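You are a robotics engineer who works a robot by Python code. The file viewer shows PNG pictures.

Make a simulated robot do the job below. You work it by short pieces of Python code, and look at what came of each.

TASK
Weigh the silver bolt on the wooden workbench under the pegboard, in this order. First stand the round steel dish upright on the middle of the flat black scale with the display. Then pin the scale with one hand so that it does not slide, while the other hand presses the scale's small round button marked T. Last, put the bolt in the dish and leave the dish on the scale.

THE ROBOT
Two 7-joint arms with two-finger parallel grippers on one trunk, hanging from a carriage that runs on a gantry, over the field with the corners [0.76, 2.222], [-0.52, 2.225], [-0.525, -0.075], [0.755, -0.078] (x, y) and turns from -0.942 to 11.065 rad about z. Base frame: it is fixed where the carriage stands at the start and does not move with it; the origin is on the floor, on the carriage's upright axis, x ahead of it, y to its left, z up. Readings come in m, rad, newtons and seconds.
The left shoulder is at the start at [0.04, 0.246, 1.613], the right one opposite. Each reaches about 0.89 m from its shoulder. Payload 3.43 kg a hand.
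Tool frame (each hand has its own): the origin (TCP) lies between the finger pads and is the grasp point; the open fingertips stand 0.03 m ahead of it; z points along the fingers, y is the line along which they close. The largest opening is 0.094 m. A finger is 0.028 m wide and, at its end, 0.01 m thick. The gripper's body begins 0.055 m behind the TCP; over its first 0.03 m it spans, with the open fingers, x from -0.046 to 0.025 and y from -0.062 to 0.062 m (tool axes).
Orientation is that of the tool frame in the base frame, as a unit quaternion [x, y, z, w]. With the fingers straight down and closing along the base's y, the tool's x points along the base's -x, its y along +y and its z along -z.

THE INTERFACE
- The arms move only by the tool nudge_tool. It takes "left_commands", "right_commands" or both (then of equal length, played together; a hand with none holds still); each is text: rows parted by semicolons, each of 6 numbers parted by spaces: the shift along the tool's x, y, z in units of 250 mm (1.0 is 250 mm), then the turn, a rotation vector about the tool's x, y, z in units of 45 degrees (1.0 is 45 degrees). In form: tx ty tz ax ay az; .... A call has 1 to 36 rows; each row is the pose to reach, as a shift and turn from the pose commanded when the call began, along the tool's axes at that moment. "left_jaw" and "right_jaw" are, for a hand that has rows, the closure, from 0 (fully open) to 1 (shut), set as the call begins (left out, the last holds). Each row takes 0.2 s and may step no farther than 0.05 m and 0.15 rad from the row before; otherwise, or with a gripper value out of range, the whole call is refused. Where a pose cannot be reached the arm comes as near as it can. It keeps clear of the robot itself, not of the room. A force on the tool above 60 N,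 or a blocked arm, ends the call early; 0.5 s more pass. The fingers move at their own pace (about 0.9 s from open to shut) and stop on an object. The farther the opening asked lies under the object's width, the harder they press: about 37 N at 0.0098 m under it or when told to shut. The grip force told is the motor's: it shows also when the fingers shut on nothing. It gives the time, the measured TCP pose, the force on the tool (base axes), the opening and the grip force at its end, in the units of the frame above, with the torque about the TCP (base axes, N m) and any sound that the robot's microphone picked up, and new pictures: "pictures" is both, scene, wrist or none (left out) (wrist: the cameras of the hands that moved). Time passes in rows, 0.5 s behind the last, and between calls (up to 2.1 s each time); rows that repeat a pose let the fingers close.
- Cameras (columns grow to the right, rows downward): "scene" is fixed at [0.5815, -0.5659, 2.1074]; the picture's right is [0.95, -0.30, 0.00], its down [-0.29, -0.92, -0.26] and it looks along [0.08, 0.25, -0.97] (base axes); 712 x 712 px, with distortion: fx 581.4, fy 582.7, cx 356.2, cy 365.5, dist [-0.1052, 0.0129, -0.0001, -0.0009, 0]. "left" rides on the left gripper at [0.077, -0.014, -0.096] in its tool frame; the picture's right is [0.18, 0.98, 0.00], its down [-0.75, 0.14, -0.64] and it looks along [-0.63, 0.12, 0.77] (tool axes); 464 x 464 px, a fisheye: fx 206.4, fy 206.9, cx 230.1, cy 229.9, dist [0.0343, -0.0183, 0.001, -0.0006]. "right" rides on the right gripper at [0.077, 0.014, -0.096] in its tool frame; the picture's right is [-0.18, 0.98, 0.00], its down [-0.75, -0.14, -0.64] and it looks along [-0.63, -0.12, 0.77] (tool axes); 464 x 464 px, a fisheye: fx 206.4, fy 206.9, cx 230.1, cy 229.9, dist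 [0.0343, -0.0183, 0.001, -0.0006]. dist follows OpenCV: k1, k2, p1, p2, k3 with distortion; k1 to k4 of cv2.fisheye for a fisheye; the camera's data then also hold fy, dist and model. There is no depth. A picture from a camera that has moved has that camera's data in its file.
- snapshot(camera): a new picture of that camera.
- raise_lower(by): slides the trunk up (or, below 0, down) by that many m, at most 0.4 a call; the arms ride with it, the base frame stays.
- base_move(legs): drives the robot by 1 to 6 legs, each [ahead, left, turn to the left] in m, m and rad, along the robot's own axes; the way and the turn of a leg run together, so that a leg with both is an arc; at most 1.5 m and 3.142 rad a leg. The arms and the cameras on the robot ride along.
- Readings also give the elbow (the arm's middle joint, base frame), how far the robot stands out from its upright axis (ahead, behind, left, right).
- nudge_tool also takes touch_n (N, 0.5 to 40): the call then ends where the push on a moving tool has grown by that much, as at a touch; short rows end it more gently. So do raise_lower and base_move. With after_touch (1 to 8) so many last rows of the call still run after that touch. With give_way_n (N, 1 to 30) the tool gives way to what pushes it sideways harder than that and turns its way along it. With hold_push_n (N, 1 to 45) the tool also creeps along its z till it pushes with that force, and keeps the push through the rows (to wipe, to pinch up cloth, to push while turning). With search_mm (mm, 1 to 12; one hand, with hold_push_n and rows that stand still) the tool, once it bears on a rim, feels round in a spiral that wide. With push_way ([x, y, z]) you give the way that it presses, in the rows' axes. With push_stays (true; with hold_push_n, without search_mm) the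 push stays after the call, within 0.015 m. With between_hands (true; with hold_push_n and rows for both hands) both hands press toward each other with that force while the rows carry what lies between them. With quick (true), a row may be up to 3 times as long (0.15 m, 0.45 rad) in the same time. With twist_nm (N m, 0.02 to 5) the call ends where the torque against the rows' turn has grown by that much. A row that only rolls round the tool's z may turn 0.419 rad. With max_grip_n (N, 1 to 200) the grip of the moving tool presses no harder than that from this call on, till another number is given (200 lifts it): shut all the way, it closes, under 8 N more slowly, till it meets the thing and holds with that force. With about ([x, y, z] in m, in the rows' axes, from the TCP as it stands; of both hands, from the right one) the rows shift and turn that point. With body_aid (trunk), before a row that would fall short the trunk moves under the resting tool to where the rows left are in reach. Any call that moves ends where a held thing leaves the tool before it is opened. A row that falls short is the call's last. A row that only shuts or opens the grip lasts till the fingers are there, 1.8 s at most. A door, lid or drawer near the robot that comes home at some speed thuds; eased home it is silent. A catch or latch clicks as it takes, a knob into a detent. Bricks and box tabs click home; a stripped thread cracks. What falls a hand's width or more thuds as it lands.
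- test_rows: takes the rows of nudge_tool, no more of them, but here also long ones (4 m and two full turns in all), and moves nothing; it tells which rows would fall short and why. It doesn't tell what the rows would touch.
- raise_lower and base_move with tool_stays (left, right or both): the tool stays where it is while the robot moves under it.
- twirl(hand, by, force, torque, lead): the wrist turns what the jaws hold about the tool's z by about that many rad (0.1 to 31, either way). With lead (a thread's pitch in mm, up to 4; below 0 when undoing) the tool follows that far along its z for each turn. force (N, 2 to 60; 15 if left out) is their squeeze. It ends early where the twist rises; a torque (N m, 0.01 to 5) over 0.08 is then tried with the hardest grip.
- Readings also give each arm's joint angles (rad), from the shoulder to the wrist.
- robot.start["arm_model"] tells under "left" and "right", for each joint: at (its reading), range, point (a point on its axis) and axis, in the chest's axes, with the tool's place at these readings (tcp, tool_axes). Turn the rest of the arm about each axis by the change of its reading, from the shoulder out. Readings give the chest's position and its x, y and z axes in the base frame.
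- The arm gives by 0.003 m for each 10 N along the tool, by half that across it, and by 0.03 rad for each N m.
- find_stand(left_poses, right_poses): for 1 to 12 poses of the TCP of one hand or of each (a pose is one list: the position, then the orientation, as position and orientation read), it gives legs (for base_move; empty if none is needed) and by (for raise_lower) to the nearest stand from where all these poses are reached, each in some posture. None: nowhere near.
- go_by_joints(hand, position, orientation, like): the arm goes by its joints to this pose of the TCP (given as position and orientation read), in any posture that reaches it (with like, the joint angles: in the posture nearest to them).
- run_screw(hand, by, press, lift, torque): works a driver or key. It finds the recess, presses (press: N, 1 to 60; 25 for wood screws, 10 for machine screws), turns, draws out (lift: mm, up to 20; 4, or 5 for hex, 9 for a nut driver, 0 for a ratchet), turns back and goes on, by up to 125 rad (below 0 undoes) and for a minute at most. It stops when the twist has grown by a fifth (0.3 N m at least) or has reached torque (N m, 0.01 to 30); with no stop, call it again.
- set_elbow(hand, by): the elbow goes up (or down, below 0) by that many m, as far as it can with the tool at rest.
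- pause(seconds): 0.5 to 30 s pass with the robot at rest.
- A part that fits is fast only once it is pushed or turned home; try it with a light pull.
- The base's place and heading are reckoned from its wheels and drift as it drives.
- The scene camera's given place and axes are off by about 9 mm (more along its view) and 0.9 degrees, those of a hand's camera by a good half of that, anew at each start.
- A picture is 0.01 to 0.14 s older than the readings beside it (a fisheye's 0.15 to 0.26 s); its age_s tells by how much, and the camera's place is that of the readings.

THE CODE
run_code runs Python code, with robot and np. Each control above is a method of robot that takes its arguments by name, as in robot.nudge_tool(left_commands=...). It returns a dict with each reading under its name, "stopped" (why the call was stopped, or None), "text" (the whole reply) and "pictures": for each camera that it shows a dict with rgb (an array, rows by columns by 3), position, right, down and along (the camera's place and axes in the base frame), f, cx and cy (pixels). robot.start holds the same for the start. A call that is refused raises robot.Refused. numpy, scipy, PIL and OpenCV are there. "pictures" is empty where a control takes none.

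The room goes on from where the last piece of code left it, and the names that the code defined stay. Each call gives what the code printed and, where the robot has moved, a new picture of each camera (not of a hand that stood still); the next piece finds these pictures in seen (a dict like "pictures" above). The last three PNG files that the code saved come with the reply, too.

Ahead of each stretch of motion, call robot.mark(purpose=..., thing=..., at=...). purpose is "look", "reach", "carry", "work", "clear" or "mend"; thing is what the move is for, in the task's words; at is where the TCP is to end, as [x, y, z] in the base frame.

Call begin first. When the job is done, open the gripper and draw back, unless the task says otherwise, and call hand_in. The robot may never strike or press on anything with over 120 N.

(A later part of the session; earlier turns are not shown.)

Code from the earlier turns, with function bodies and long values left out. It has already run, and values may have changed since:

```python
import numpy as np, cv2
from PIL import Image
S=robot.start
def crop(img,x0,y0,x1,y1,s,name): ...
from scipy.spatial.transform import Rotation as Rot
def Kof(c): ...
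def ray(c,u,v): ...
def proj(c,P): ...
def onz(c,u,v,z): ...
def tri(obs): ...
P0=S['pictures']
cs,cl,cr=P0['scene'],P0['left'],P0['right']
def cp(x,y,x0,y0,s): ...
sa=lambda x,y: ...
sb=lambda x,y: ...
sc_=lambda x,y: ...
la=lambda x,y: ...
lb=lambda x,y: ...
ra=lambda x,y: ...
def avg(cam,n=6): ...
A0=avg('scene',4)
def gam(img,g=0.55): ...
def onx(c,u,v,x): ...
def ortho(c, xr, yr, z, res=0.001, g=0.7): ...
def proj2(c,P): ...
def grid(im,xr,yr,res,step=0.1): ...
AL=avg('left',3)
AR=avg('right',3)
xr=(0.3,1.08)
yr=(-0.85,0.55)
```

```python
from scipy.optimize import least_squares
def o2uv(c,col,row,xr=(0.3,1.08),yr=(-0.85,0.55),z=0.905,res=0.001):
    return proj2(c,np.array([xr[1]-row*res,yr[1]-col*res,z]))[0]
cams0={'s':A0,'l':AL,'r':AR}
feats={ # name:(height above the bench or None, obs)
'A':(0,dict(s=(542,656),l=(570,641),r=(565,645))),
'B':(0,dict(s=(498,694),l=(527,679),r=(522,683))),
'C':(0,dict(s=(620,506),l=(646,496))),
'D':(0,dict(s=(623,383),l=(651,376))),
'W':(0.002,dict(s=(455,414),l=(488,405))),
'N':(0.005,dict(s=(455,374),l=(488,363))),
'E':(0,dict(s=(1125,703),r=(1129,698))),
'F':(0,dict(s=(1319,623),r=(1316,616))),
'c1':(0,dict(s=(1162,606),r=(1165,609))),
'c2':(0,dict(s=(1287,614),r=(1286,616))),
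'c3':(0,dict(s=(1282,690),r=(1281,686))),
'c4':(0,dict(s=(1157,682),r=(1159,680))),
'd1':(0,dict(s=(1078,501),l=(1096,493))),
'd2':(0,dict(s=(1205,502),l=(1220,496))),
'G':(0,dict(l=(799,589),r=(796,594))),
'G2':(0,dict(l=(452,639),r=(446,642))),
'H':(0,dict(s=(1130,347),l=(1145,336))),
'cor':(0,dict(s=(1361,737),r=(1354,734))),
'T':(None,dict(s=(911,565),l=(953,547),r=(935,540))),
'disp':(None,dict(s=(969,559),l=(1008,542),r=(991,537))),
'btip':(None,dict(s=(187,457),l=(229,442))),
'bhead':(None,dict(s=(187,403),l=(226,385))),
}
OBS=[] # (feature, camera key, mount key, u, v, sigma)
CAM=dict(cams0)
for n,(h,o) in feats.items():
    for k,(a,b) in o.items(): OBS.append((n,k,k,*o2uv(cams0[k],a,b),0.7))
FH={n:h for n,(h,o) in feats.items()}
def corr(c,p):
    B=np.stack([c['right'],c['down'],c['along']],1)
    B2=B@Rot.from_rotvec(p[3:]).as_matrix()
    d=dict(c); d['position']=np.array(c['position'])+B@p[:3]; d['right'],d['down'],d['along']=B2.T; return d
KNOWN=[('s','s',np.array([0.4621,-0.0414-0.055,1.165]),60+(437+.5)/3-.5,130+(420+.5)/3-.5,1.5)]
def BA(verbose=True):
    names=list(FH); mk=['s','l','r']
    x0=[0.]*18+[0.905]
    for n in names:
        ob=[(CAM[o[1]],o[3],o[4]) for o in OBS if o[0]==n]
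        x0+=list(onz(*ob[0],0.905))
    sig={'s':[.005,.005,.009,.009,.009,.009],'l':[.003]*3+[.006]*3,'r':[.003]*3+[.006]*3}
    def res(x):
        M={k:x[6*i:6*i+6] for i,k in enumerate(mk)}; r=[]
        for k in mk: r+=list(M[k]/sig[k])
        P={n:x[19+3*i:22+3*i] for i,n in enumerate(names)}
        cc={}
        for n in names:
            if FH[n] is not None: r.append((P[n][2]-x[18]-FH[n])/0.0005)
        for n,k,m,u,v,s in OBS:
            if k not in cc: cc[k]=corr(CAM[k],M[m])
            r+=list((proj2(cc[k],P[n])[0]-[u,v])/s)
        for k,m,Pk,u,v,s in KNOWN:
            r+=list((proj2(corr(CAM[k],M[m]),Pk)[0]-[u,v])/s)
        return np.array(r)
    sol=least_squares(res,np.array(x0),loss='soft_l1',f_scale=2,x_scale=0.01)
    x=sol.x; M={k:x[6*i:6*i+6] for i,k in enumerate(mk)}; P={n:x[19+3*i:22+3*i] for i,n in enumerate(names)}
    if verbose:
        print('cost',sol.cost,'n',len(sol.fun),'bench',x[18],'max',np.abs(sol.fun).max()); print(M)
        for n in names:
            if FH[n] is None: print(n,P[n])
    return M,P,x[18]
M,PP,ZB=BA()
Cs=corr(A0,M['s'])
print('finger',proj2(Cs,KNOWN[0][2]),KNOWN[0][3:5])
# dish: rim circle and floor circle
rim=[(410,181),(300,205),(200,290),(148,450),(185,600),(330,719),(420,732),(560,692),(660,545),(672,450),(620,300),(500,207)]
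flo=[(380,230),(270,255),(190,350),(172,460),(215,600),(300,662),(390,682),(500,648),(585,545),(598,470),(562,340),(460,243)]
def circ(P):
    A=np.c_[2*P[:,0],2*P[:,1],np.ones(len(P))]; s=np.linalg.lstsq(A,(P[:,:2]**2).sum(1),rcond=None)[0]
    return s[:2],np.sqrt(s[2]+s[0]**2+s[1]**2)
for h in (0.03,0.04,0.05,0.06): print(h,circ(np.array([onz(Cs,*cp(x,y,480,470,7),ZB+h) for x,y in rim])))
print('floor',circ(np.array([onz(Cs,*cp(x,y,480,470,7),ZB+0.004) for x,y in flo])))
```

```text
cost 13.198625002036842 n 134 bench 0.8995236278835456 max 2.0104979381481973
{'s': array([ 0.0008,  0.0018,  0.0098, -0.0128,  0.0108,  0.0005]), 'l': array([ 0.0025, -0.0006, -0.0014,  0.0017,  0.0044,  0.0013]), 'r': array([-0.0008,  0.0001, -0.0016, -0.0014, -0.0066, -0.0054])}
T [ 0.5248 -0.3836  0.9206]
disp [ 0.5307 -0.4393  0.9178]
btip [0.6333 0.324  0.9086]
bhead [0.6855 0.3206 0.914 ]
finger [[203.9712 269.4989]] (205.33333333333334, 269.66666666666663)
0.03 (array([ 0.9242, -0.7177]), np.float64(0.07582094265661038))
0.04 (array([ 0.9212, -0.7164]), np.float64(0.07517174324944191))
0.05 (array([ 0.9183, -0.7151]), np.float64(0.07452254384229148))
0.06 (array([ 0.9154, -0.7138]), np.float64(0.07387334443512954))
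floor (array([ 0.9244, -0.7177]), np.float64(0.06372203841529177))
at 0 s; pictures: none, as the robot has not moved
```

```python
Cl=corr(AL,M['l']);Cr=corr(AR,M['r'])
print('rim c',tri([(Cs,*cp(410,456,480,470,7)),(Cl,*cp(153,965,0,60,5))]))
im=gam(AL['rgb'],0.7)[225:280,5:60]; im=cv2.resize(im,None,fx=16,fy=16,interpolation=cv2.INTER_CUBIC)
th=np.linspace(0,2*np.pi,60)
for h,cc,r,col in((0.033,(0.923,-0.717),0.0755,(255,0,0)),(0.05,(0.9183,-0.715),0.0745,(0,255,0)),(0,(0.9244,-0.7177),0.066,(0,0,255))):
    uv=proj(Cl,np.c_[cc[0]+r*np.cos(th),cc[1]+r*np.sin(th),np.full(60,ZB+h)])
    for u,v in uv: cv2.circle(im,(int((u-5+.5)*16),int((v-225+.5)*16)),2,col,-1)
Image.fromarray(im).save('a.png')
xr=(0.28,0.62);yr=(-0.62,-0.28)
Image.fromarray(grid(ortho(Cs,xr,yr,0.918,0.0004),xr,yr,0.0004,0.05)).save('b.png')
xr=(0.5,0.84);yr=(0.15,0.49)
Image.fromarray(grid(ortho(Cs,xr,yr,0.905,0.0004),xr,yr,0.0004,0.05)).save('c.png')
def ori(yaw,tilt=(0,0,0)):
    # fingers down; yaw 0: tool x = -X, y = +Y ; tilt: rotation vector in base axes
    return Rot.from_rotvec(tilt)*Rot.from_euler('z',yaw)*Rot.from_quat([0,1,0,0])
def pose(p,R): return [float(a) for a in p]+[float(a) for a in R.as_quat()]
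print(robot.find_stand(right_poses=[pose([0.92,-0.645,0.94],ori(0)),pose([0.44,-0.37,0.96],ori(0))]))
print(robot.find_stand(right_poses=[pose([0.92,-0.645,0.94],ori(0)),pose([0.44,-0.37,0.96],ori(0)),pose([0.36,-0.51,0.95],ori(0))],left_poses=[pose([0.525,-0.383,0.95],ori(-1)),pose([0.66,0.32,0.93],ori(0))]))
```

```text
rim c (array([ 0.9217, -0.7169,  0.9355]), [0.0004, 0.0004])
{'stopped': None, 'text': 'legs: [[0.5271, -0.0773, 0.0]]\nby: -0.2', 'legs': [[0.5271, -0.0773, 0.0]], 'by': -0.2, 'pictures': {}}
{'stopped': None, 'text': 'legs: [[0.6021, -0.0775, 0.0], [0.0, 0.0, 1.047]]\nby: -0.2', 'legs': [[0.6021, -0.0775, 0.0], [0.0, 0.0, 1.047]], 'by': -0.2, 'pictures': {}}
at 0 s; pictures: scene, a.png, b.png, c.png
```

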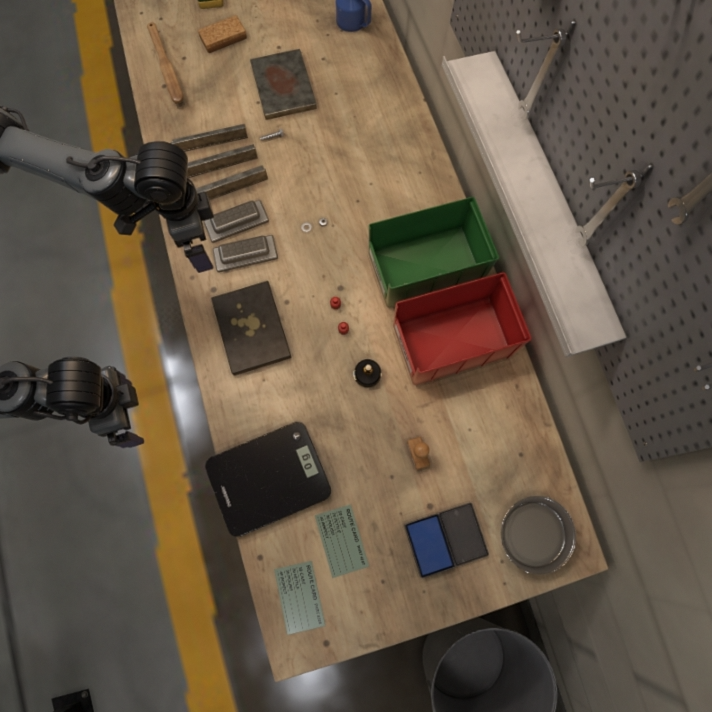

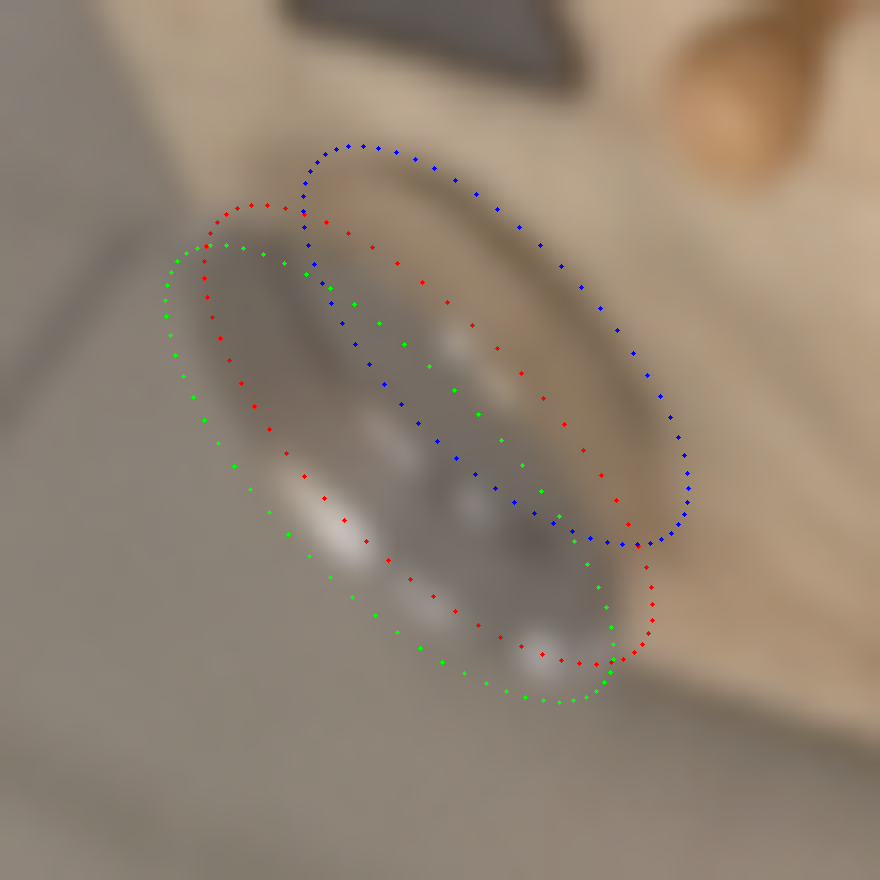

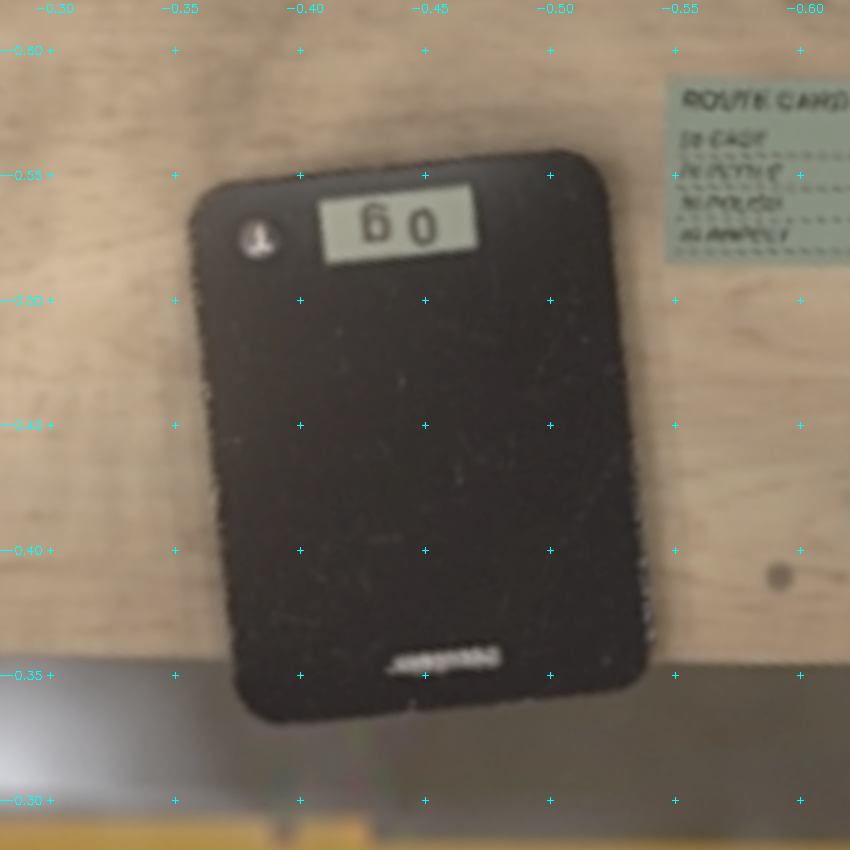

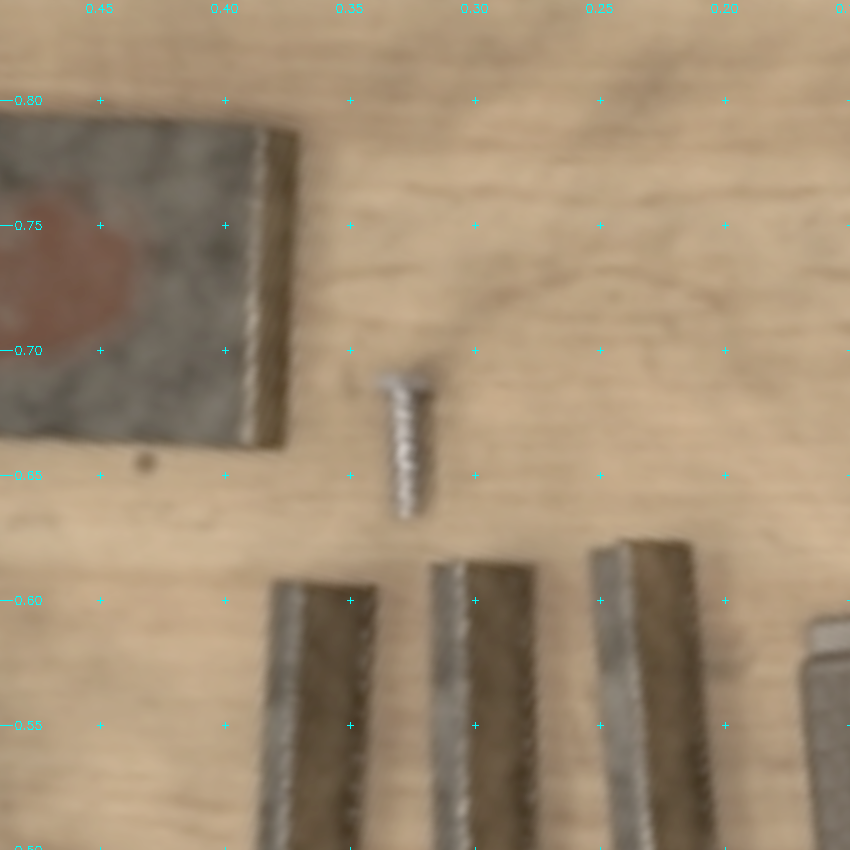

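```python
AM=S['arm_model']
def rodr(a,t):
    K=np.array([[0,-a[2],a[1]],[a[2],0,-a[0]],[-a[1],a[0],0]]); return np.eye(3)+np.sin(t)*K+(1-np.cos(t))*K@K
ARM={h:dict(at=np.array(m['at']),rg=np.array(m['range']),pt=np.array(m['point']),ax=np.array(m['axis'])/np.linalg.norm(m['axis'],axis=1)[:,None],tcp=np.array(m['tcp']),R=Rot.from_matrix(np.array(m['tool_axes']).T).as_matrix()) for h,m in AM.items()}
def fk(h,q):
    m=ARM[h]; R=np.eye(3); t=np.zeros(3); pts=[];axs=[]
    for i in range(7):
        pts.append(R@m['pt'][i]+t); axs.append(R@m['ax'][i])
        Ri=rodr(m['ax'][i],q[i]-m['at'][i]); t=t+R@(m['pt'][i]-Ri@m['pt'][i]); R=R@Ri
    return R@m['tcp']+t,R@m['R'],np.array(pts),np.array(axs)
def ik(h,p,R,q0=None,it=60):
    m=ARM[h]; q=np.array(m['at'] if q0 is None else q0,float); lo,hi=m['rg'].T; mid=(lo+hi)/2; hw=(hi-lo)/2
    for k in range(it):
        P,Rm,pts,axs=fk(h,q); e=np.r_[p-P,0.3*cv2.Rodrigues(R@Rm.T)[0].ravel()]
        J=np.vstack([np.cross(axs,P-pts).T,0.3*axs.T]); Jp=J.T@np.linalg.inv(J@J.T+1e-4*np.eye(6))
        g=-((q-mid)/hw)**5*0.3*(k<it-10)
        dq=Jp@e+(np.eye(7)-Jp@J)@g; dq*=min(1,0.3/np.abs(dq).max()); q=np.clip(q+dq,lo,hi)
    P,Rm,pts,axs=fk(h,q); e=np.r_[p-P,0.3*cv2.Rodrigues(R@Rm.T)[0].ravel()]
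    return q,np.linalg.norm(e),np.minimum(q-lo,hi-q).min(),pts
def ikw(h,st,p,R,q0=None,it=40):
    Rz=rodr(np.array([0,0,1.]),st[2]); c=np.array([st[0],st[1],st[3]])
    q,e,mg,pts=ik(h,Rz.T@(np.array(p)-c),Rz.T@R.as_matrix(),q0,it); return q,e,mg,pts@Rz.T+c
DC=np.array([0.9215,-0.7165]); SC=np.array([0.445,-0.449])
def rimpose(c,az,z,lean=0.0,r=0.0715):
    # hand grips the wall at azimuth az; tool +y outward
    u=np.array([np.cos(az),np.sin(az),0]); p=np.r_[c,z]+r*u
    return p,ori(az-np.pi/2,np.cross([0,0,1],u)*lean)
import itertools,time
t0=time.time();out=[]
for x,hd,z in itertools.product((0.25,0.32,0.39,0.46),(-0.6,-0.4,-0.2,0),(1.36,1.43,1.5)):
    st=(x,-0.07,hd,z); row=[]
    for h,(p,R) in [('right',rimpose(DC,2.3,0.942,0.2)),('right',rimpose(SC,1.2,0.962,0.2)),('right',([0.535,-0.51,0.947],ori(-0.2,(0.25,0,0)))),
                    ('left',([0.525,-0.376,0.947],ori(-1.0,(-0.25,0,0)))),('left',([0.665,0.325,0.93],ori(0))),('left',([0.445,-0.44,0.96],ori(-1.0,(-0.3,0,0))))]:
        q,e,mg,_=ikw(h,st,p,R); row.append(round(mg,2) if e<0.002 else -round(e,2))
    out.append((min(row),st,row))
for o in sorted(out,key=lambda a:-a[0])[:16]: print(o[1],np.array(o[2]))
print(time.time()-t0)
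```

```text
code8:18: RuntimeWarning: divide by zero encountered in scalar divide
  dq=Jp@e+(np.eye(7)-Jp@J)@g; dq*=min(1,0.3/np.abs(dq).max()); q=np.clip(q+dq,lo,hi)
(0.39, -0.07, -0.4, 1.43) [0.6  0.15 0.02 0.18 0.14 0.  ]
(0.39, -0.07, -0.4, 1.5) [-0.01  0.36  0.22  0.18  0.01 -0.01]
(0.46, -0.07, -0.6, 1.5) [-0.    0.33  0.21  0.23  0.   -0.01]
(0.39, -0.07, -0.6, 1.43) [-0.02  0.23  0.03  0.27  0.03  0.09]
(0.32, -0.07, -0.4, 1.43) [-0.03  0.2   0.04  0.16  0.25  0.03]
(0.32, -0.07, -0.6, 1.36) [-0.05 -0.02 -0.04  0.27  0.05  0.11]
(0.32, -0.07, -0.4, 1.36) [-0.01 -0.   -0.05  0.15  0.06  0.  ]
(0.32, -0.07, -0.2, 1.43) [ 0.45  0.18  0.03  0.07  0.25 -0.05]
(0.39, -0.07, -0.6, 1.5) [-0.05  0.43  0.23  0.27  0.01  0.09]
(0.46, -0.07, -0.4, 1.43) [ 0.62  0.06  0.01  0.16 -0.01 -0.05]
(0.25, -0.07, -0.4, 1.36) [-0.06 -0.02 -0.04  0.11  0.05  0.  ]
(0.25, -0.07, -0.2, 1.43) [-0.05  0.17  0.05  0.03  0.25 -0.06]
(0.32, -0.07, -0.4, 1.5) [-0.06  0.39  0.24  0.18  0.16  0.03]
(0.39, -0.07, -0.6, 1.36) [ 0.34  0.03 -0.06  0.27  0.07  0.07]
(0.39, -0.07, -0.4, 1.36) [ 0.56 -0.02 -0.06  0.16  0.09 -0.02]
(0.39, -0.07, -0.2, 1.43) [ 0.64  0.08  0.01  0.1   0.28 -0.06]
5.534741640090942
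at 0 s; pictures: none, as the robot has not moved
```

```python
import warnings; warnings.filterwarnings('ignore')
def tipat(tip,R): return np.array(tip)-0.03*R.as_matrix()[:,2]
def lean(yaw,az,a):
    # hand's body leans toward azimuth az by a
    u=np.array([np.cos(az),np.sin(az),0]); return ori(yaw,np.cross([0,0,1],u)*a)
def best(h,st,cands):
    b=(-9,None)
    for i,(p,R) in enumerate(cands):
        q,e,mg,_=ikw(h,st,p,R,it=30); s=mg if e<0.002 else -e
        if s>b[0]: b=(s,i)
    return b
Rpin=lean(0.6,-1.2,0.3); Rt=lean(-1.2,1.4,0.35)
sets=[('right',[rimpose(DC,2.45,0.942,0.2)]),
 ('right',[rimpose(SC,a,0.962,0.2) for a in (1.2,2.45,3.2)]),
 ('right',[(tipat([0.537,-0.503,0.918],Rpin),Rpin)]),
 ('left',[(tipat([0.525,-0.383,0.918],Rt),Rt)]),
 ('left',[(tipat([0.665,0.325,0.902],R),R) for R in (ori(0),lean(0,0,0.15),lean(0,np.pi,0.15))]),
 ('left',[(tipat([0.455,-0.435,0.926],R),R) for R in (lean(-1.2,1.0,0.3),lean(-1.2,0.6,0.45))])]
out=[]
for x,hd,z in itertools.product((0.34,0.38,0.42,0.46),(-0.55,-0.45,-0.35),(1.44,1.48,1.52)):
    st=(x,-0.07,hd,z); r=[best(h,st,c) for h,c in sets]
    out.append((min(a[0] for a in r),st,r))
for o in sorted(out,key=lambda a:-a[0])[:12]: print(o[1],[(round(float(a),2),i) for a,i in o[2]])
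```

```text
(0.46, -0.07, -0.55, 1.48) [(0.56, 0), (0.25, 0), (0.09, 0), (0.26, 0), (0.13, 2), (0.01, 0)]
(0.38, -0.07, -0.45, 1.44) [(0.29, 0), (0.21, 0), (-0.0, 0), (0.22, 0), (0.18, 1), (0.0, 0)]
(0.42, -0.07, -0.45, 1.48) [(0.47, 0), (0.27, 0), (0.1, 0), (0.23, 0), (0.14, 1), (-0.0, 0)]
(0.42, -0.07, -0.55, 1.44) [(0.43, 0), (0.19, 0), (-0.01, 0), (0.27, 0), (0.12, 1), (0.03, 0)]
(0.42, -0.07, -0.45, 1.44) [(0.61, 0), (0.15, 0), (-0.01, 0), (0.23, 0), (0.19, 1), (-0.01, 0)]
(0.46, -0.07, -0.55, 1.52) [(0.14, 0), (0.38, 0), (0.2, 0), (0.25, 0), (0.17, 2), (-0.01, 0)]
(0.46, -0.07, -0.55, 1.44) [(0.57, 0), (0.13, 0), (-0.01, 0), (0.26, 0), (0.09, 2), (0.01, 0)]
(0.42, -0.07, -0.55, 1.48) [(-0.01, 0), (0.3, 0), (0.1, 0), (0.27, 0), (0.09, 2), (0.04, 0)]
(0.42, -0.07, -0.45, 1.52) [(-0.01, 0), (0.4, 0), (0.21, 0), (0.22, 0), (0.08, 2), (-0.02, 0)]
(0.38, -0.07, -0.45, 1.48) [(-0.02, 0), (0.33, 0), (0.1, 0), (0.22, 0), (0.23, 1), (0.01, 0)]
(0.46, -0.07, -0.45, 1.44) [(0.61, 0), (0.1, 0), (-0.0, 0), (0.23, 0), (0.1, 1), (-0.02, 0)]
(0.38, -0.07, -0.55, 1.44) [(-0.02, 0), (0.26, 0), (0.0, 0), (0.26, 0), (0.19, 1), (0.04, 0)]
at 0 s; pictures: none, as the robot has not moved
```

```python
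st=(0.42,-0.07,-0.48,1.48)
for h,c in sets:
    for p,R in c:
        q,e,mg,pts=ikw(h,st,p,R,it=80); print(h,np.round(p,3),np.round(q,2),round(e,3),round(mg,2),'elbow',np.round(pts[3],2),'sh',np.round(pts[1],2))
def rel(st,p,R):
    Rz=Rot.from_euler('z',-st[2]); return pose(Rz.apply(np.array(p)-[st[0],st[1],st[3]])+[0,0,1.6136],Rz*R)
for h,c in sets:
    print(h,robot.find_stand(**{h+'_poses':[rel(st,*c[0])]})['text'].replace('\n',' '))
```

```text
right [ 0.866 -0.671  0.942] [ 0.82  0.14 -0.05  0.42 -0.2  -1.03 -1.23] 0.0 0.38 elbow [ 0.56 -0.47  1.27] sh [ 0.34 -0.31  1.48]
right [ 0.471 -0.382  0.962] [-0.54  0.64 -0.59  2.22  0.54 -1.55  0.18] 0.0 0.29 elbow [ 0.15 -0.42  1.22] sh [ 0.34 -0.31  1.48]
right [ 0.39  -0.403  0.962] [-1.06  0.09  0.24  2.31 -0.43 -1.02 -0.98] 0.0 0.1 elbow [ 0.08 -0.21  1.29] sh [ 0.34 -0.31  1.48]
right [ 0.374 -0.453  0.962] [ 0.65 -0.4   2.36  2.16 -1.47 -1.66 -2.85] 0.051 0.0 elbow [ 0.55 -0.29  1.21] sh [ 0.34 -0.31  1.48]
right [ 0.54  -0.511  0.947] [-0.14 -0.06  0.33  1.78  0.29 -1.92 -1.7 ] 0.0 0.09 elbow [ 0.33 -0.29  1.14] sh [ 0.34 -0.31  1.48]
left [ 0.527 -0.373  0.946] [ 0.1  -0.12 -1.15  1.44 -0.24 -1.23  0.68] 0.0 0.29 elbow [0.58 0.05 1.15] sh [0.57 0.13 1.48]
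left [0.665 0.325 0.932] [-0.09 -0.4   1.3   1.99  1.01 -1.54 -1.85] 0.017 0.0 elbow [0.5  0.05 1.16] sh [0.57 0.13 1.48]
left [0.669 0.325 0.932] [-0.39 -0.29  0.92  1.96  0.94 -1.67 -1.41] 0.0 0.11 elbow [0.44 0.12 1.17] sh [0.57 0.13 1.48]
left [0.661 0.325 0.932] [ 0.38 -0.39  2.23  2.02 -0.86 -1.48 -0.84] 0.0 0.01 elbow [ 0.61 -0.01  1.17] sh [0.57 0.13 1.48]
left [ 0.46  -0.428  0.955] [ 0.17 -0.37 -1.15  1.12 -0.44 -1.23  0.9 ] 0.0 0.03 elbow [ 0.56 -0.03  1.18] sh [0.57 0.13 1.48]
left [ 0.466 -0.428  0.953] [ 0.25 -0.4  -1.    1.   -0.86 -1.05  1.17] 0.0 0.01 elbow [ 0.58 -0.05  1.19] sh [0.57 0.13 1.48]
right legs: [[0.075, 0.0, 0.0]] by: -0.2
right legs: [] by: 0.0
right legs: [] by: 0.0
left legs: [] by: 0.0
left legs: [] by: 0.0
left legs: [[0.0021, -0.0761, 0.0]] by: 0.0
at 0 s; pictures: scene
```

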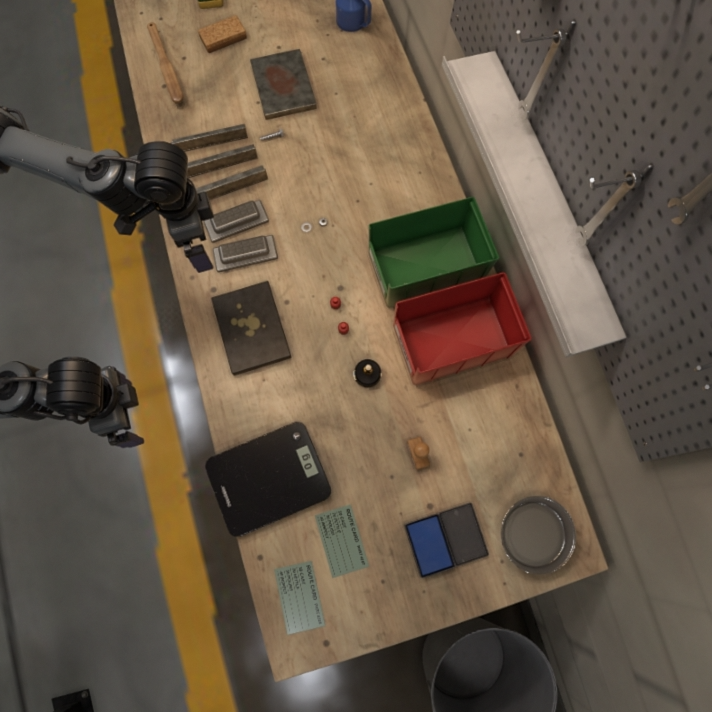

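```python
sets2=[('right',[rimpose(SC,a,0.962,0.2) for a in (0.9,1.5,2.1)]),
 ('right',[(tipat([0.537,-0.503,0.918],R),R) for R in (lean(0.3,-1.9,0.3),lean(0.3,-2.4,0.3))]),
 ('left',[(tipat([0.525,-0.383,0.918],R),R) for R in (lean(-1.2,1.4,0.3),lean(-1.2,1.0,0.3))]),
 ('left',[(tipat([0.665,0.325,0.902],R),R) for R in (ori(0),)]),
 ('left',[(tipat([0.455,-0.435,0.926],R),R) for R in (lean(-1.2,1.5,0.2),)])]
out=[]
for x,hd,z in itertools.product((0.05,0.12,0.19,0.26,0.33),(-0.9,-0.75,-0.6,-0.45),(1.38,1.43,1.48)):
    st=(x,-0.07,hd,z); r=[best(h,st,c) for h,c in sets2]
    out.append((min(a[0] for a in r),st,r))
for o in sorted(out,key=lambda a:-a[0])[:12]: print(o[1],[(round(float(a),2),i) for a,i in o[2]])
for x,hd,z in itertools.product((0.40,0.46,0.52),(-0.6,-0.3,0),(1.43,1.48)):
    st=(x,-0.07,hd,z); q,e,mg,_=ikw('right',st,*rimpose(DC,2.3,0.942,0.2)); print(st,np.round(q,2),round(e,3))
```

```text
(0.12, -0.07, -0.75, 1.48) [(0.46, 2), (0.22, 1), (0.2, 0), (0.42, 0), (0.2, 0)]
(0.19, -0.07, -0.75, 1.48) [(0.45, 2), (0.19, 1), (0.22, 0), (0.39, 0), (0.2, 0)]
(0.19, -0.07, -0.9, 1.48) [(0.46, 2), (0.17, 1), (0.23, 0), (0.39, 0), (0.27, 0)]
(0.26, -0.07, -0.75, 1.48) [(0.48, 2), (0.17, 0), (0.26, 0), (0.26, 0), (0.2, 0)]
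(0.26, -0.07, -0.75, 1.43) [(0.34, 2), (0.17, 0), (0.25, 0), (0.22, 0), (0.2, 0)]
(0.12, -0.07, -0.75, 1.43) [(0.32, 2), (0.16, 0), (0.15, 0), (0.25, 0), (0.18, 0)]
(0.33, -0.07, -0.9, 1.48) [(0.46, 2), (0.15, 0), (0.36, 0), (0.19, 0), (0.26, 0)]
(0.26, -0.07, -0.9, 1.48) [(0.47, 2), (0.14, 1), (0.29, 0), (0.29, 0), (0.28, 0)]
(0.33, -0.07, -0.75, 1.48) [(0.39, 2), (0.17, 0), (0.31, 0), (0.14, 0), (0.18, 0)]
(0.05, -0.07, -0.6, 1.48) [(0.46, 2), (0.26, 1), (0.19, 0), (0.5, 0), (0.14, 0)]
(0.05, -0.07, -0.75, 1.38) [(0.24, 2), (0.14, 1), (0.15, 0), (0.16, 0), (0.18, 0)]
(0.19, -0.07, -0.75, 1.43) [(0.31, 2), (0.13, 0), (0.19, 0), (0.22, 0), (0.2, 0)]
(0.4, -0.07, -0.6, 1.43) [ 1.12 -0.05 -0.1   0.03 -0.   -0.96 -1.24] 0.015
(0.4, -0.07, -0.6, 1.48) [ 0.89 -0.03 -0.11  0.35  0.   -1.04 -1.24] 0.038
(0.4, -0.07, -0.3, 1.43) [ 0.59  0.27  0.12  0.91 -0.38 -1.32 -0.89] 0.0
(0.4, -0.07, -0.3, 1.48) [ 0.64  0.28  0.04  0.69 -0.32 -1.14 -0.9 ] 0.0
(0.4, -0.07, 0, 1.43) [ 0.28  0.29  0.61  1.26 -0.28 -1.46 -1.11] 0.0
(0.4, -0.07, 0, 1.48) [ 0.27  0.33  0.55  1.1  -0.29 -1.3  -1.06] 0.0
(0.46, -0.07, -0.6, 1.43) [ 0.76  0.13 -0.19  0.7  -0.48 -1.22 -0.79] 0.0
(0.46, -0.07, -0.6, 1.48) [ 0.83  0.07 -0.19  0.43 -0.25 -1.04 -1.01] 0.0
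(0.46, -0.07, -0.3, 1.43) [ 0.39  0.23  0.28  1.2  -0.4  -1.43 -0.97] 0.0
(0.46, -0.07, -0.3, 1.48) [ 0.4   0.27  0.2   1.03 -0.39 -1.27 -0.92] 0.0
(0.46, -0.07, 0, 1.43) [ 0.16  0.19  0.75  1.46 -0.28 -1.51 -1.21] 0.0
(0.46, -0.07, 0, 1.48) [ 0.13  0.23  0.7   1.32 -0.32 -1.36 -1.12] 0.0
(0.52, -0.07, -0.6, 1.43) [ 0.54  0.15 -0.02  1.05 -0.53 -1.37 -0.84] 0.0
(0.52, -0.07, -0.6, 1.48) [ 0.57  0.18 -0.14  0.87 -0.48 -1.19 -0.82] 0.0
(0.52, -0.07, -0.3, 1.43) [ 0.24  0.17  0.42  1.41 -0.39 -1.5  -1.09] 0.0
(0.52, -0.07, -0.3, 1.48) [ 0.23  0.23  0.35  1.26 -0.43 -1.34 -0.99] 0.0
(0.52, -0.07, 0, 1.43) [ 0.08  0.09  0.88  1.62 -0.28 -1.54 -1.34] 0.0
(0.52, -0.07, 0, 1.48) [ 0.04  0.14  0.84  1.48 -0.37 -1.39 -1.2 ] 0.0
at 0 s; pictures: none, as the robot has not moved
```

```python
from scipy.spatial.transform import Slerp
from scipy.interpolate import CubicSpline, PchipInterpolator
LAST=dict(S)
def upd(r):
    LAST.update({k:v for k,v in r.items() if k!='pictures'}); return r
def cur(h): return np.array(LAST[h+'_position']),Rot.from_quat(LAST[h+'_orientation'])
def dense(h,wps,blend=0.04):
    # polyline through the waypoints with rounded corners, by a mixed measure of way and turn
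    p0,R0=cur(h); Ps=[p0]+[np.array(p,float) for p,R in wps]; Rs=[R0]+[R for p,R in wps]
    s=[0]
    for i in range(1,len(Ps)): s.append(s[-1]+max(np.linalg.norm(Ps[i]-Ps[i-1]),(Rs[i-1].inv()*Rs[i]).magnitude()/3,1e-5))
    s=np.array(s); sl=Slerp(s,Rot.concatenate(Rs)); Ps=np.array(Ps)
    def lin(t): return np.array([np.interp(t,s,Ps[:,k]) for k in range(3)]).T
    def f(t):
        w=min(blend,t,s[-1]-t); tt=np.clip(t+np.linspace(-w,w,15),0,s[-1])
        return lin(tt).mean(0),sl(tt).mean()
    return f,s[-1]
def prof(n):
    v=np.ones(n)
    if n>=5: v[0]=0.4;v[1]=0.8;v[-1]=0.3;v[-2]=0.65
    elif n>=3: v[0]=0.6;v[-1]=0.5
    return np.cumsum(v)/v.sum()
def nrows(L,step):
    n=1
    while np.diff(np.r_[0,prof(n)]).max()*L>step: n+=1
    return n
def torows(h,poses):
    p0,R0=cur(h); out=[]
    for p,R in poses:
        out.append(' '.join('%.5f'%a for a in np.r_[R0.inv().apply(p-p0)/0.25,(R0.inv()*R).as_rotvec()/(np.pi/4)]))
    return '; '.join(out)
def plan(step=0.044,blend=0.04,**wp):
    D={h:dense(h,w,blend) for h,w in wp.items()}; n=max(nrows(L,step) for f,L in D.values())
    return {h+'_commands':torows(h,[f(min(t*L,L)) for t in prof(n)]) for h,(f,L) in D.items()}
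def show(r):
    print('stopped:',r['stopped']); print(r['text'])
def unrel(st,p,R):
    Rz=Rot.from_euler('z',-st[2]); return Rz.apply(np.array(p)-[st[0],st[1],0])+[0,0,1.6136-st[3]],Rz*R
ST1=(0.44,-0.06,-0.28,1.494); ST2=(0.24,-0.06,-0.78,1.494)
pg,Rg=rimpose(DC,2.3,0.942,0.2)
Lw=(np.array([0.34,0.04,1.21]),lean(-0.42,2.6,0.3))
Rw=unrel(ST1,[0.72,-0.585,1.075],Rg)
print(Rw[0])
for h,(p,R) in (('left',Lw),('right',Rw)):
    q,e,mg,pts=ikw(h,(0,0,0,1.6136),p,R); print(h,np.round(q,2),e,mg,pts[3])
cmd=plan(left=[Lw],right=[Rw]); print(cmd['left_commands'].count(';')+1)
print(robot.test_rows(**cmd)['text'])
```

```text
[ 0.4142 -0.4272  1.1946]
left [-0.04  0.24 -0.8   2.17  0.41 -1.69  0.01] 2.2982303784612184e-16 0.31336166353355543 [0.0476 0.3042 1.2784]
right [-0.01  0.02  0.42  1.95 -0.   -1.76 -1.43] 5.551115123125783e-17 0.2515664330925067 [ 0.0648 -0.2674  1.2749]
10
every row is in reach
at 0 s; pictures: scene
```

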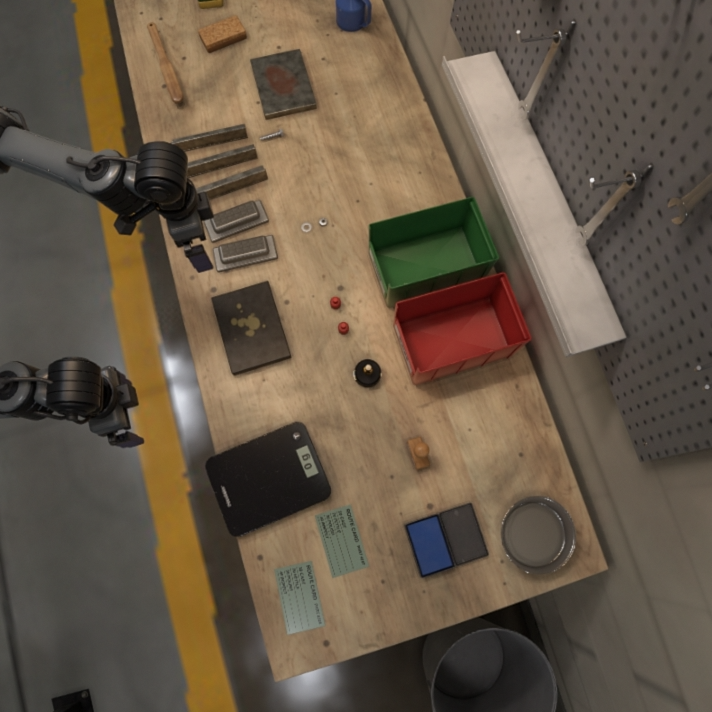

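```python
robot.mark(purpose="reach",thing="round steel dish",at=[float(a) for a in pg])
r=upd(robot.nudge_tool(**cmd,right_jaw=0.45,pictures='none')); print(r['stopped'],r['left_position'],r['right_position'])
R1=avg('right',2); L1=avg('left',2); S1=avg('scene',2); st1=dict(LAST)
r=upd(robot.raise_lower(by=-0.12)); show(r)
R2=avg('right',3); L2=avg('left',2); S2=avg('scene',2); st2=dict(LAST)
xr=(0.3,1.08);yr=(-0.85,0.25)
Image.fromarray(grid(ortho(corr(R1,M['r']),xr,yr,0.90),xr,yr,0.001)).save('a.png')
Image.fromarray(grid(ortho(corr(R2,M['r']),xr,yr,0.90),xr,yr,0.001)).save('b.png')
crop(gam(R2['rgb'],0.7),0,0,464,464,2,'c.png')
```

```text
None [0.3385, 0.04, 1.2108] [0.4147, -0.4285, 1.194]
stopped: None
t: 4.5
left_position: [0.3399, 0.0405, 1.0897]
left_orientation: [0.204, 0.967, -0.048, 0.143]
left_contact_force: [-0.2, 0.3, 0.5]
left_torque: [0.0, 0.0, 0.01]
left_width: 0.094
left_grasp_force: 0.1
left_joint angles: [-0.051, 0.237, -0.789, 2.175, 0.382, -1.686, 0.038]
left_elbow: [0.0423, 0.3049, 1.161]
right_position: [0.4145, -0.4264, 1.0745]
right_orientation: [-0.482, 0.871, -0.086, 0.047]
right_contact_force: [0.0, 0.9, 1.2]
right_torque: [0.0, -0.02, -0.01]
right_width: 0.0514
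right_grasp_force: 0.0
right_joint angles: [0.019, -0.028, 0.511, 1.944, -0.232, -1.756, -1.299]
right_elbow: [0.0738, -0.2528, 1.1615]
trunk travel left (down, up): [-0.646, 0.135]
robot x, y, heading: [-0.0003, 0.0007, 0.001]
stands out: [0.458, 0.094, 0.381, 0.499]
chest position: [-0.0007, 0.0002, 1.4946]
chest axes: [[1.0, 0.0, -0.0001], [0.0, 1.0, 0.0], [0.0001, 0.0, 1.0]]
at 4 s; pictures: scene, right, left, a.png, b.png, c.png
```

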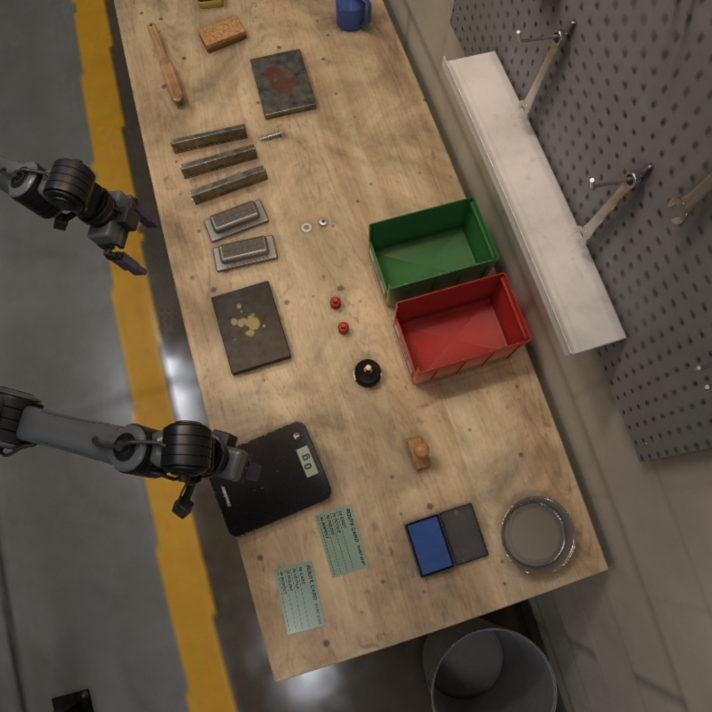

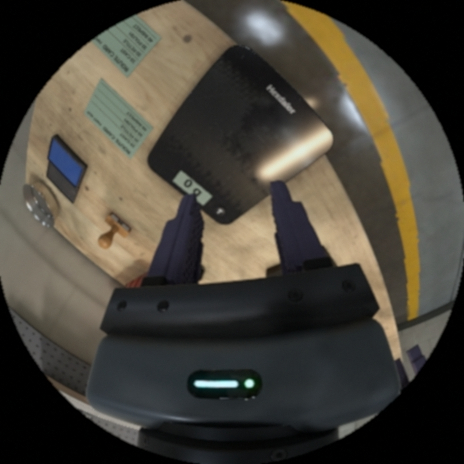

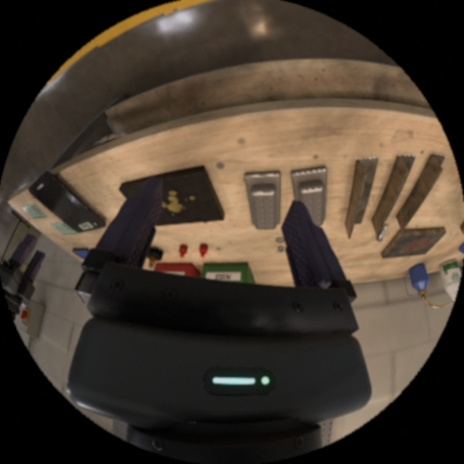

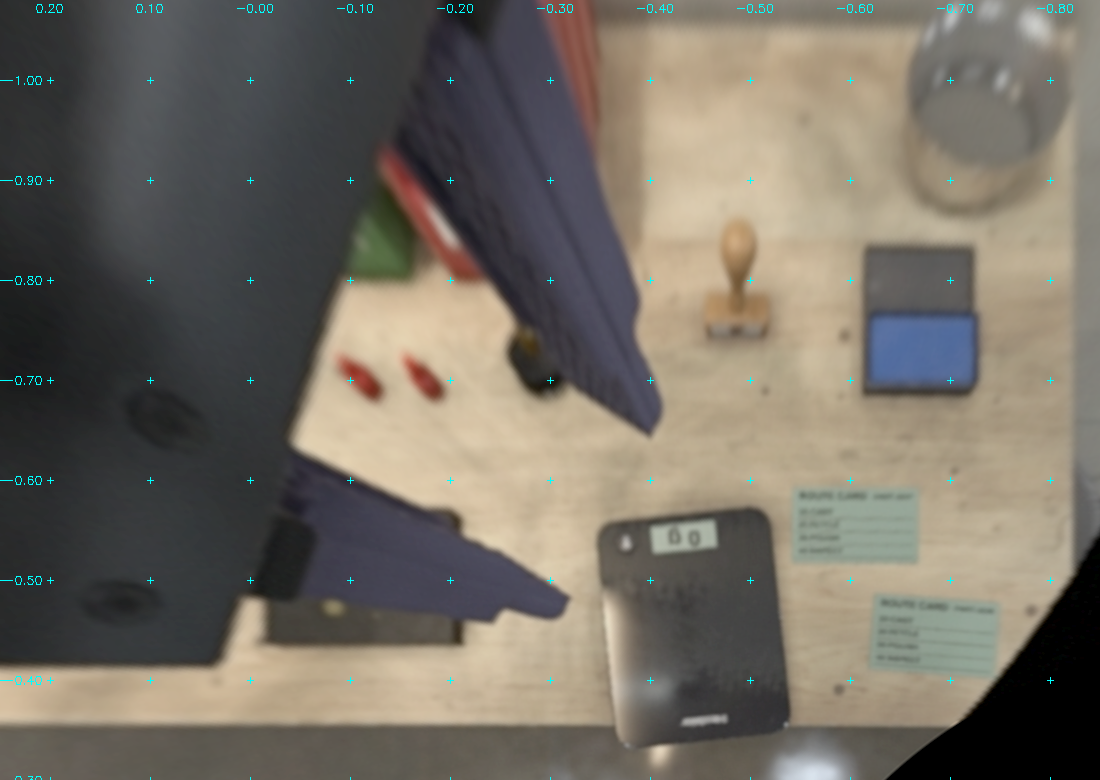

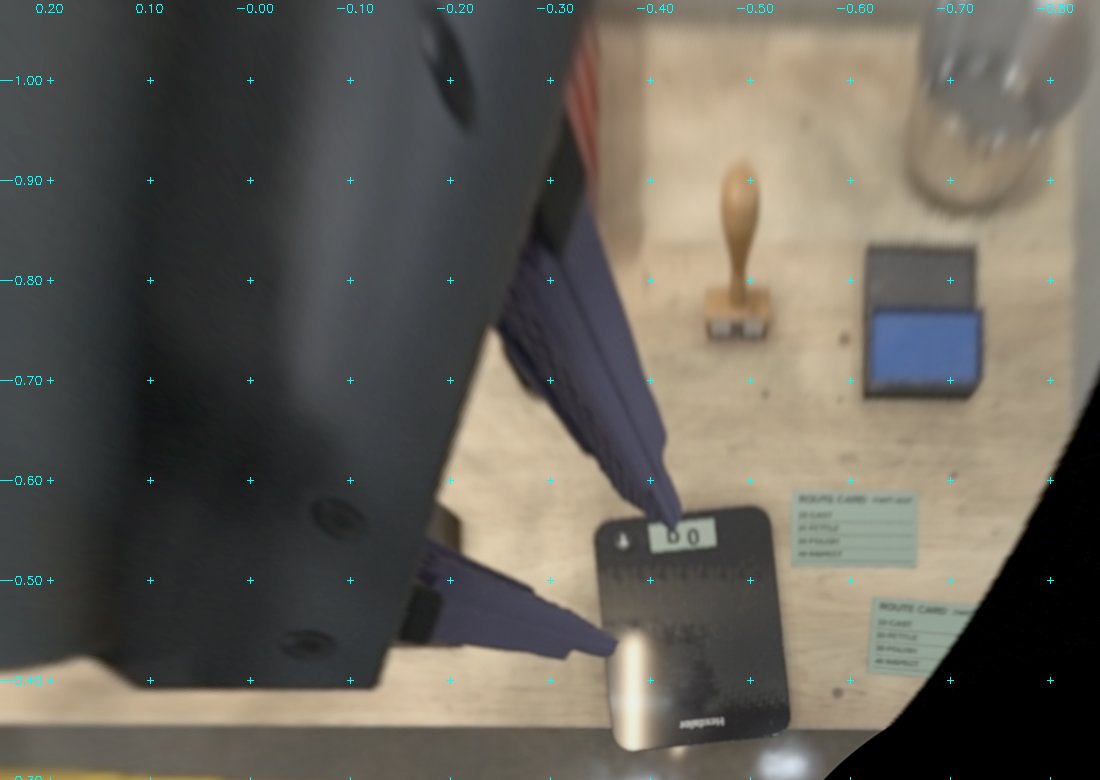

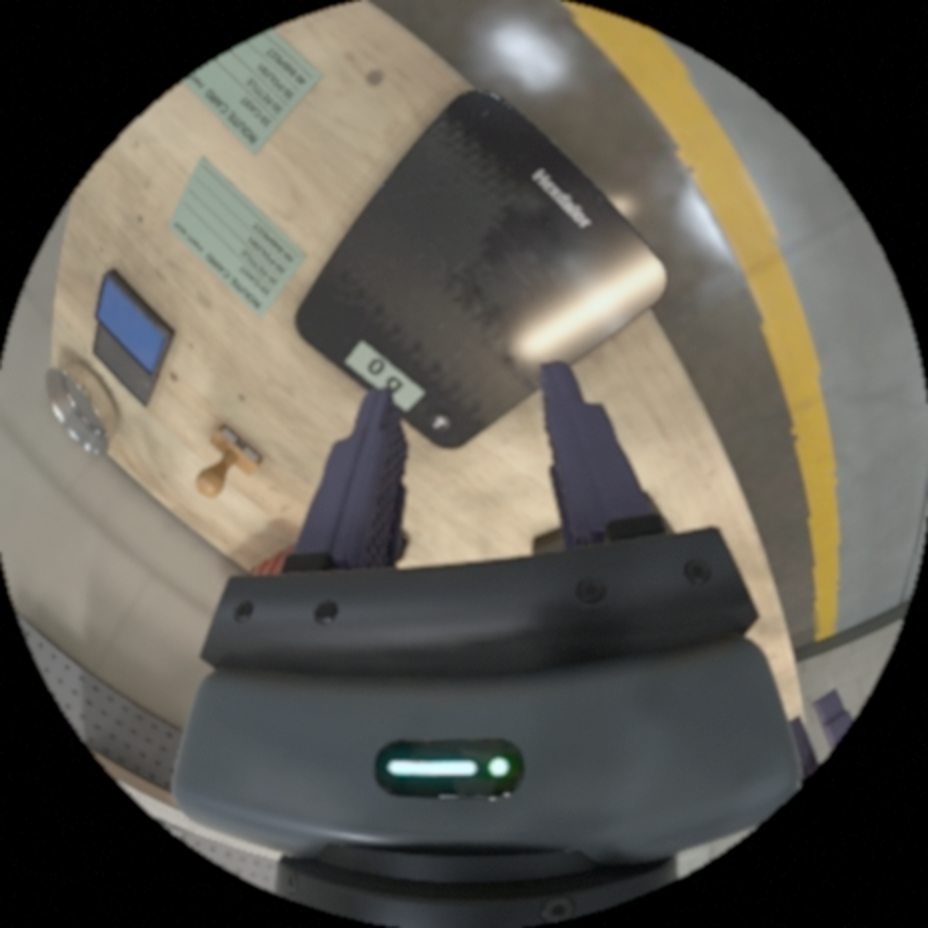

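```python
def patch(c,P,half,res=0.001):
    return cv2.cvtColor(ortho(c,(P[0]-half-res/2,P[0]+half),(P[1]-half-res/2,P[1]+half),P[2],res,1.0),cv2.COLOR_RGB2GRAY).astype(np.float32)
def match(cref,c,P,half=0.016,srch=0.012,res=0.001):
    a=cv2.GaussianBlur(patch(cref,P,half,res),(0,0),1.0); b=cv2.GaussianBlur(patch(c,P,half+srch,res),(0,0),1.0)
    m=cv2.matchTemplate(b,a,cv2.TM_CCOEFF_NORMED); i,j=np.unravel_index(m.argmax(),m.shape)
    if not(0<i<m.shape[0]-1 and 0<j<m.shape[1]-1): return None,0
    di=0.5*(m[i-1,j]-m[i+1,j])/(m[i-1,j]-2*m[i,j]+m[i+1,j]); dj=0.5*(m[i,j-1]-m[i,j+1])/(m[i,j-1]-2*m[i,j]+m[i,j+1])
    n=(m.shape[0]-1)/2
    return P+np.array([-(i+di-n)*res,-(j+dj-n)*res,0]),m.max()
CAM.update(r1=R1,r2=R2,l1=L1,l2=L2)
extra={'d3':(1205,575),'d4':(1078,575),'k1':(1051,402),'k2':(1089,132),'k3':(1185,483),'logo':(989,739)}
F0={n:PP[n] for n in PP if n not in('btip','bhead','cor','G','G2')}
for n,(a,b) in extra.items():
    F0[n]=onz(Cs,*o2uv(A0,a,b),0.918 if n=='logo' else ZB); FH[n]=None if n=='logo' else 0
OBS=[o for o in OBS if o[0] in('btip','bhead','cor','G','G2')]
for n,P in F0.items():
    got=[]
    for k in ('l','r','r1','r2','l1','l2'):
        c=corr(CAM[k],M[k[0]]); uv=proj(c,P)[0]
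        if np.hypot(uv[0]-230,uv[1]-230)>222: continue
        Q,sc2=match(Cs,c,P,half=0.04 if n in('disp','logo') else 0.016)
        if sc2>0.8 and np.linalg.norm(Q-P)<0.008:
            d=c['position']-P; sg=0.5
            OBS.append((n,k,k[0],*proj(c,Q)[0],sg)); got.append((k,np.round((Q-P)[:2]*1000).tolist()))
    if got: OBS.append((n,'s','s',*proj2(Cs,P)[0],0.4))
    else: FH.pop(n)
    print(n,got)
M,PP,ZB=BA(); Cs=corr(A0,M['s'])
```

```text
A [('l', [1.0, 0.0]), ('r', [-0.0, 3.0]), ('l1', [-0.0, -1.0]), ('l2', [0.0, -0.0])]
B []
C [('l', [1.0, -0.0])]
D [('l', [0.0, -1.0]), ('l1', [-1.0, -3.0]), ('l2', [-4.0, -1.0])]
W []
N []
E [('r', [0.0, 1.0]), ('r1', [4.0, 4.0]), ('r2', [1.0, 5.0]), ('l1', [-3.0, 1.0])]
F [('r', [-1.0, 1.0]), ('l1', [-5.0, 4.0])]
c1 [('r1', [5.0, 3.0]), ('r2', [1.0, 5.0]), ('l1', [-5.0, 2.0])]
c2 []
c3 [('l2', [-0.0, 5.0])]
c4 [('r', [-0.0, 1.0]), ('r1', [5.0, 3.0]), ('r2', [1.0, 5.0]), ('l1', [-5.0, 3.0])]
d1 [('l', [-1.0, -1.0]), ('r1', [5.0, 4.0]), ('r2', [1.0, 4.0])]
d2 [('r1', [5.0, 5.0]), ('r2', [2.0, 4.0]), ('l2', [-4.0, 6.0])]
H [('l', [-2.0, 1.0]), ('r1', [5.0, 4.0]), ('r2', [1.0, 4.0])]
T [('l', [-0.0, -1.0]), ('r', [-1.0, -0.0]), ('r1', [3.0, 3.0]), ('r2', [0.0, 3.0]), ('l1', [-4.0, -2.0])]
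disp [('l', [-1.0, -0.0]), ('r', [-1.0, -0.0]), ('r1', [3.0, 4.0]), ('l1', [-5.0, -1.0]), ('l2', [-6.0, 3.0])]
d3 [('r1', [4.0, 4.0]), ('r2', [0.0, 5.0])]
d4 [('r1', [5.0, 4.0]), ('r2', [1.0, 4.0])]
k1 [('l', [-2.0, -0.0]), ('r1', [4.0, 4.0]), ('r2', [1.0, 4.0])]
k2 [('r1', [5.0, 4.0])]
k3 [('l', [-2.0, 2.0]), ('r1', [4.0, 5.0]), ('r2', [1.0, 5.0]), ('l1', [-6.0, 2.0])]
logo [('r1', [4.0, -1.0]), ('l1', [-2.0, 2.0]), ('l2', [-2.0, 5.0])]
cost 39.548667127138216 n 209 bench 0.8989585640532273 max 2.5484009259610048
{'s': array([ 0.0017,  0.0045,  0.0068, -0.008 ,  0.0091, -0.0003]), 'l': array([ 0.0076, -0.0021, -0.0039, -0.0017,  0.0063, -0.0023]), 'r': array([ 0.0003,  0.0031, -0.0046,  0.0087, -0.0032, -0.004 ])}
T [ 0.5237 -0.3807  0.9204]
disp [ 0.5298 -0.4367  0.9168]
btip [0.6325 0.3339 0.9056]
bhead [0.6851 0.3302 0.9116]
logo [ 0.3543 -0.4571  0.9157]
at 4 s; pictures: none, as the robot has not moved
```

```python
r=upd(robot.base_move(legs=[[0.445,0.0,-0.28]])); show(r)
R3=avg('right',3); S3=avg('scene',2); st3=dict(LAST)
xr=(0.5,1.08);yr=(-0.88,-0.3)
Image.fromarray(grid(ortho(corr(R3,M['r']),xr,yr,ZB,0.0007),xr,yr,0.0007)).save('a.png')
Image.fromarray(grid(ortho(Cs,xr,yr,ZB,0.0007),xr,yr,0.0007)).save('b.png')
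crop(gam(R3['rgb'],0.7),40,100,240,300,5,'c.png')
```

```text
stopped: None
t: 7.4
left_position: [0.7751, -0.1167, 1.0899]
left_orientation: [0.336, 0.93, -0.068, 0.134]
left_contact_force: [-0.1, 0.3, -0.8]
left_torque: [0.0, 0.01, -0.02]
left_width: 0.094
left_grasp_force: 0.1
left_joint angles: [-0.051, 0.236, -0.789, 2.173, 0.382, -1.684, 0.038]
left_elbow: [0.5631, 0.2168, 1.1611]
right_position: [0.7197, -0.5859, 1.0747]
right_orientation: [-0.356, 0.929, -0.092, 0.037]
right_contact_force: [-0.2, 0.2, 0.6]
right_torque: [-0.02, -0.02, -0.01]
right_width: 0.0514
right_grasp_force: 0.0
right_joint angles: [0.019, -0.028, 0.51, 1.944, -0.232, -1.756, -1.299]
right_elbow: [0.4394, -0.3268, 1.1558]
trunk travel left (down, up): [-0.648, 0.133]
robot x, y, heading: [0.4405, -0.061, -0.277]
stands out: [0.458, 0.094, 0.381, 0.499]
chest position: [0.4375, -0.0607, 1.4948]
chest axes: [[0.9617, -0.2741, 0.0002], [0.2741, 0.9617, 0.0], [-0.0002, 0.0001, 1.0]]
at 7 s; pictures: scene, right, left, a.png, b.png, c.png
```

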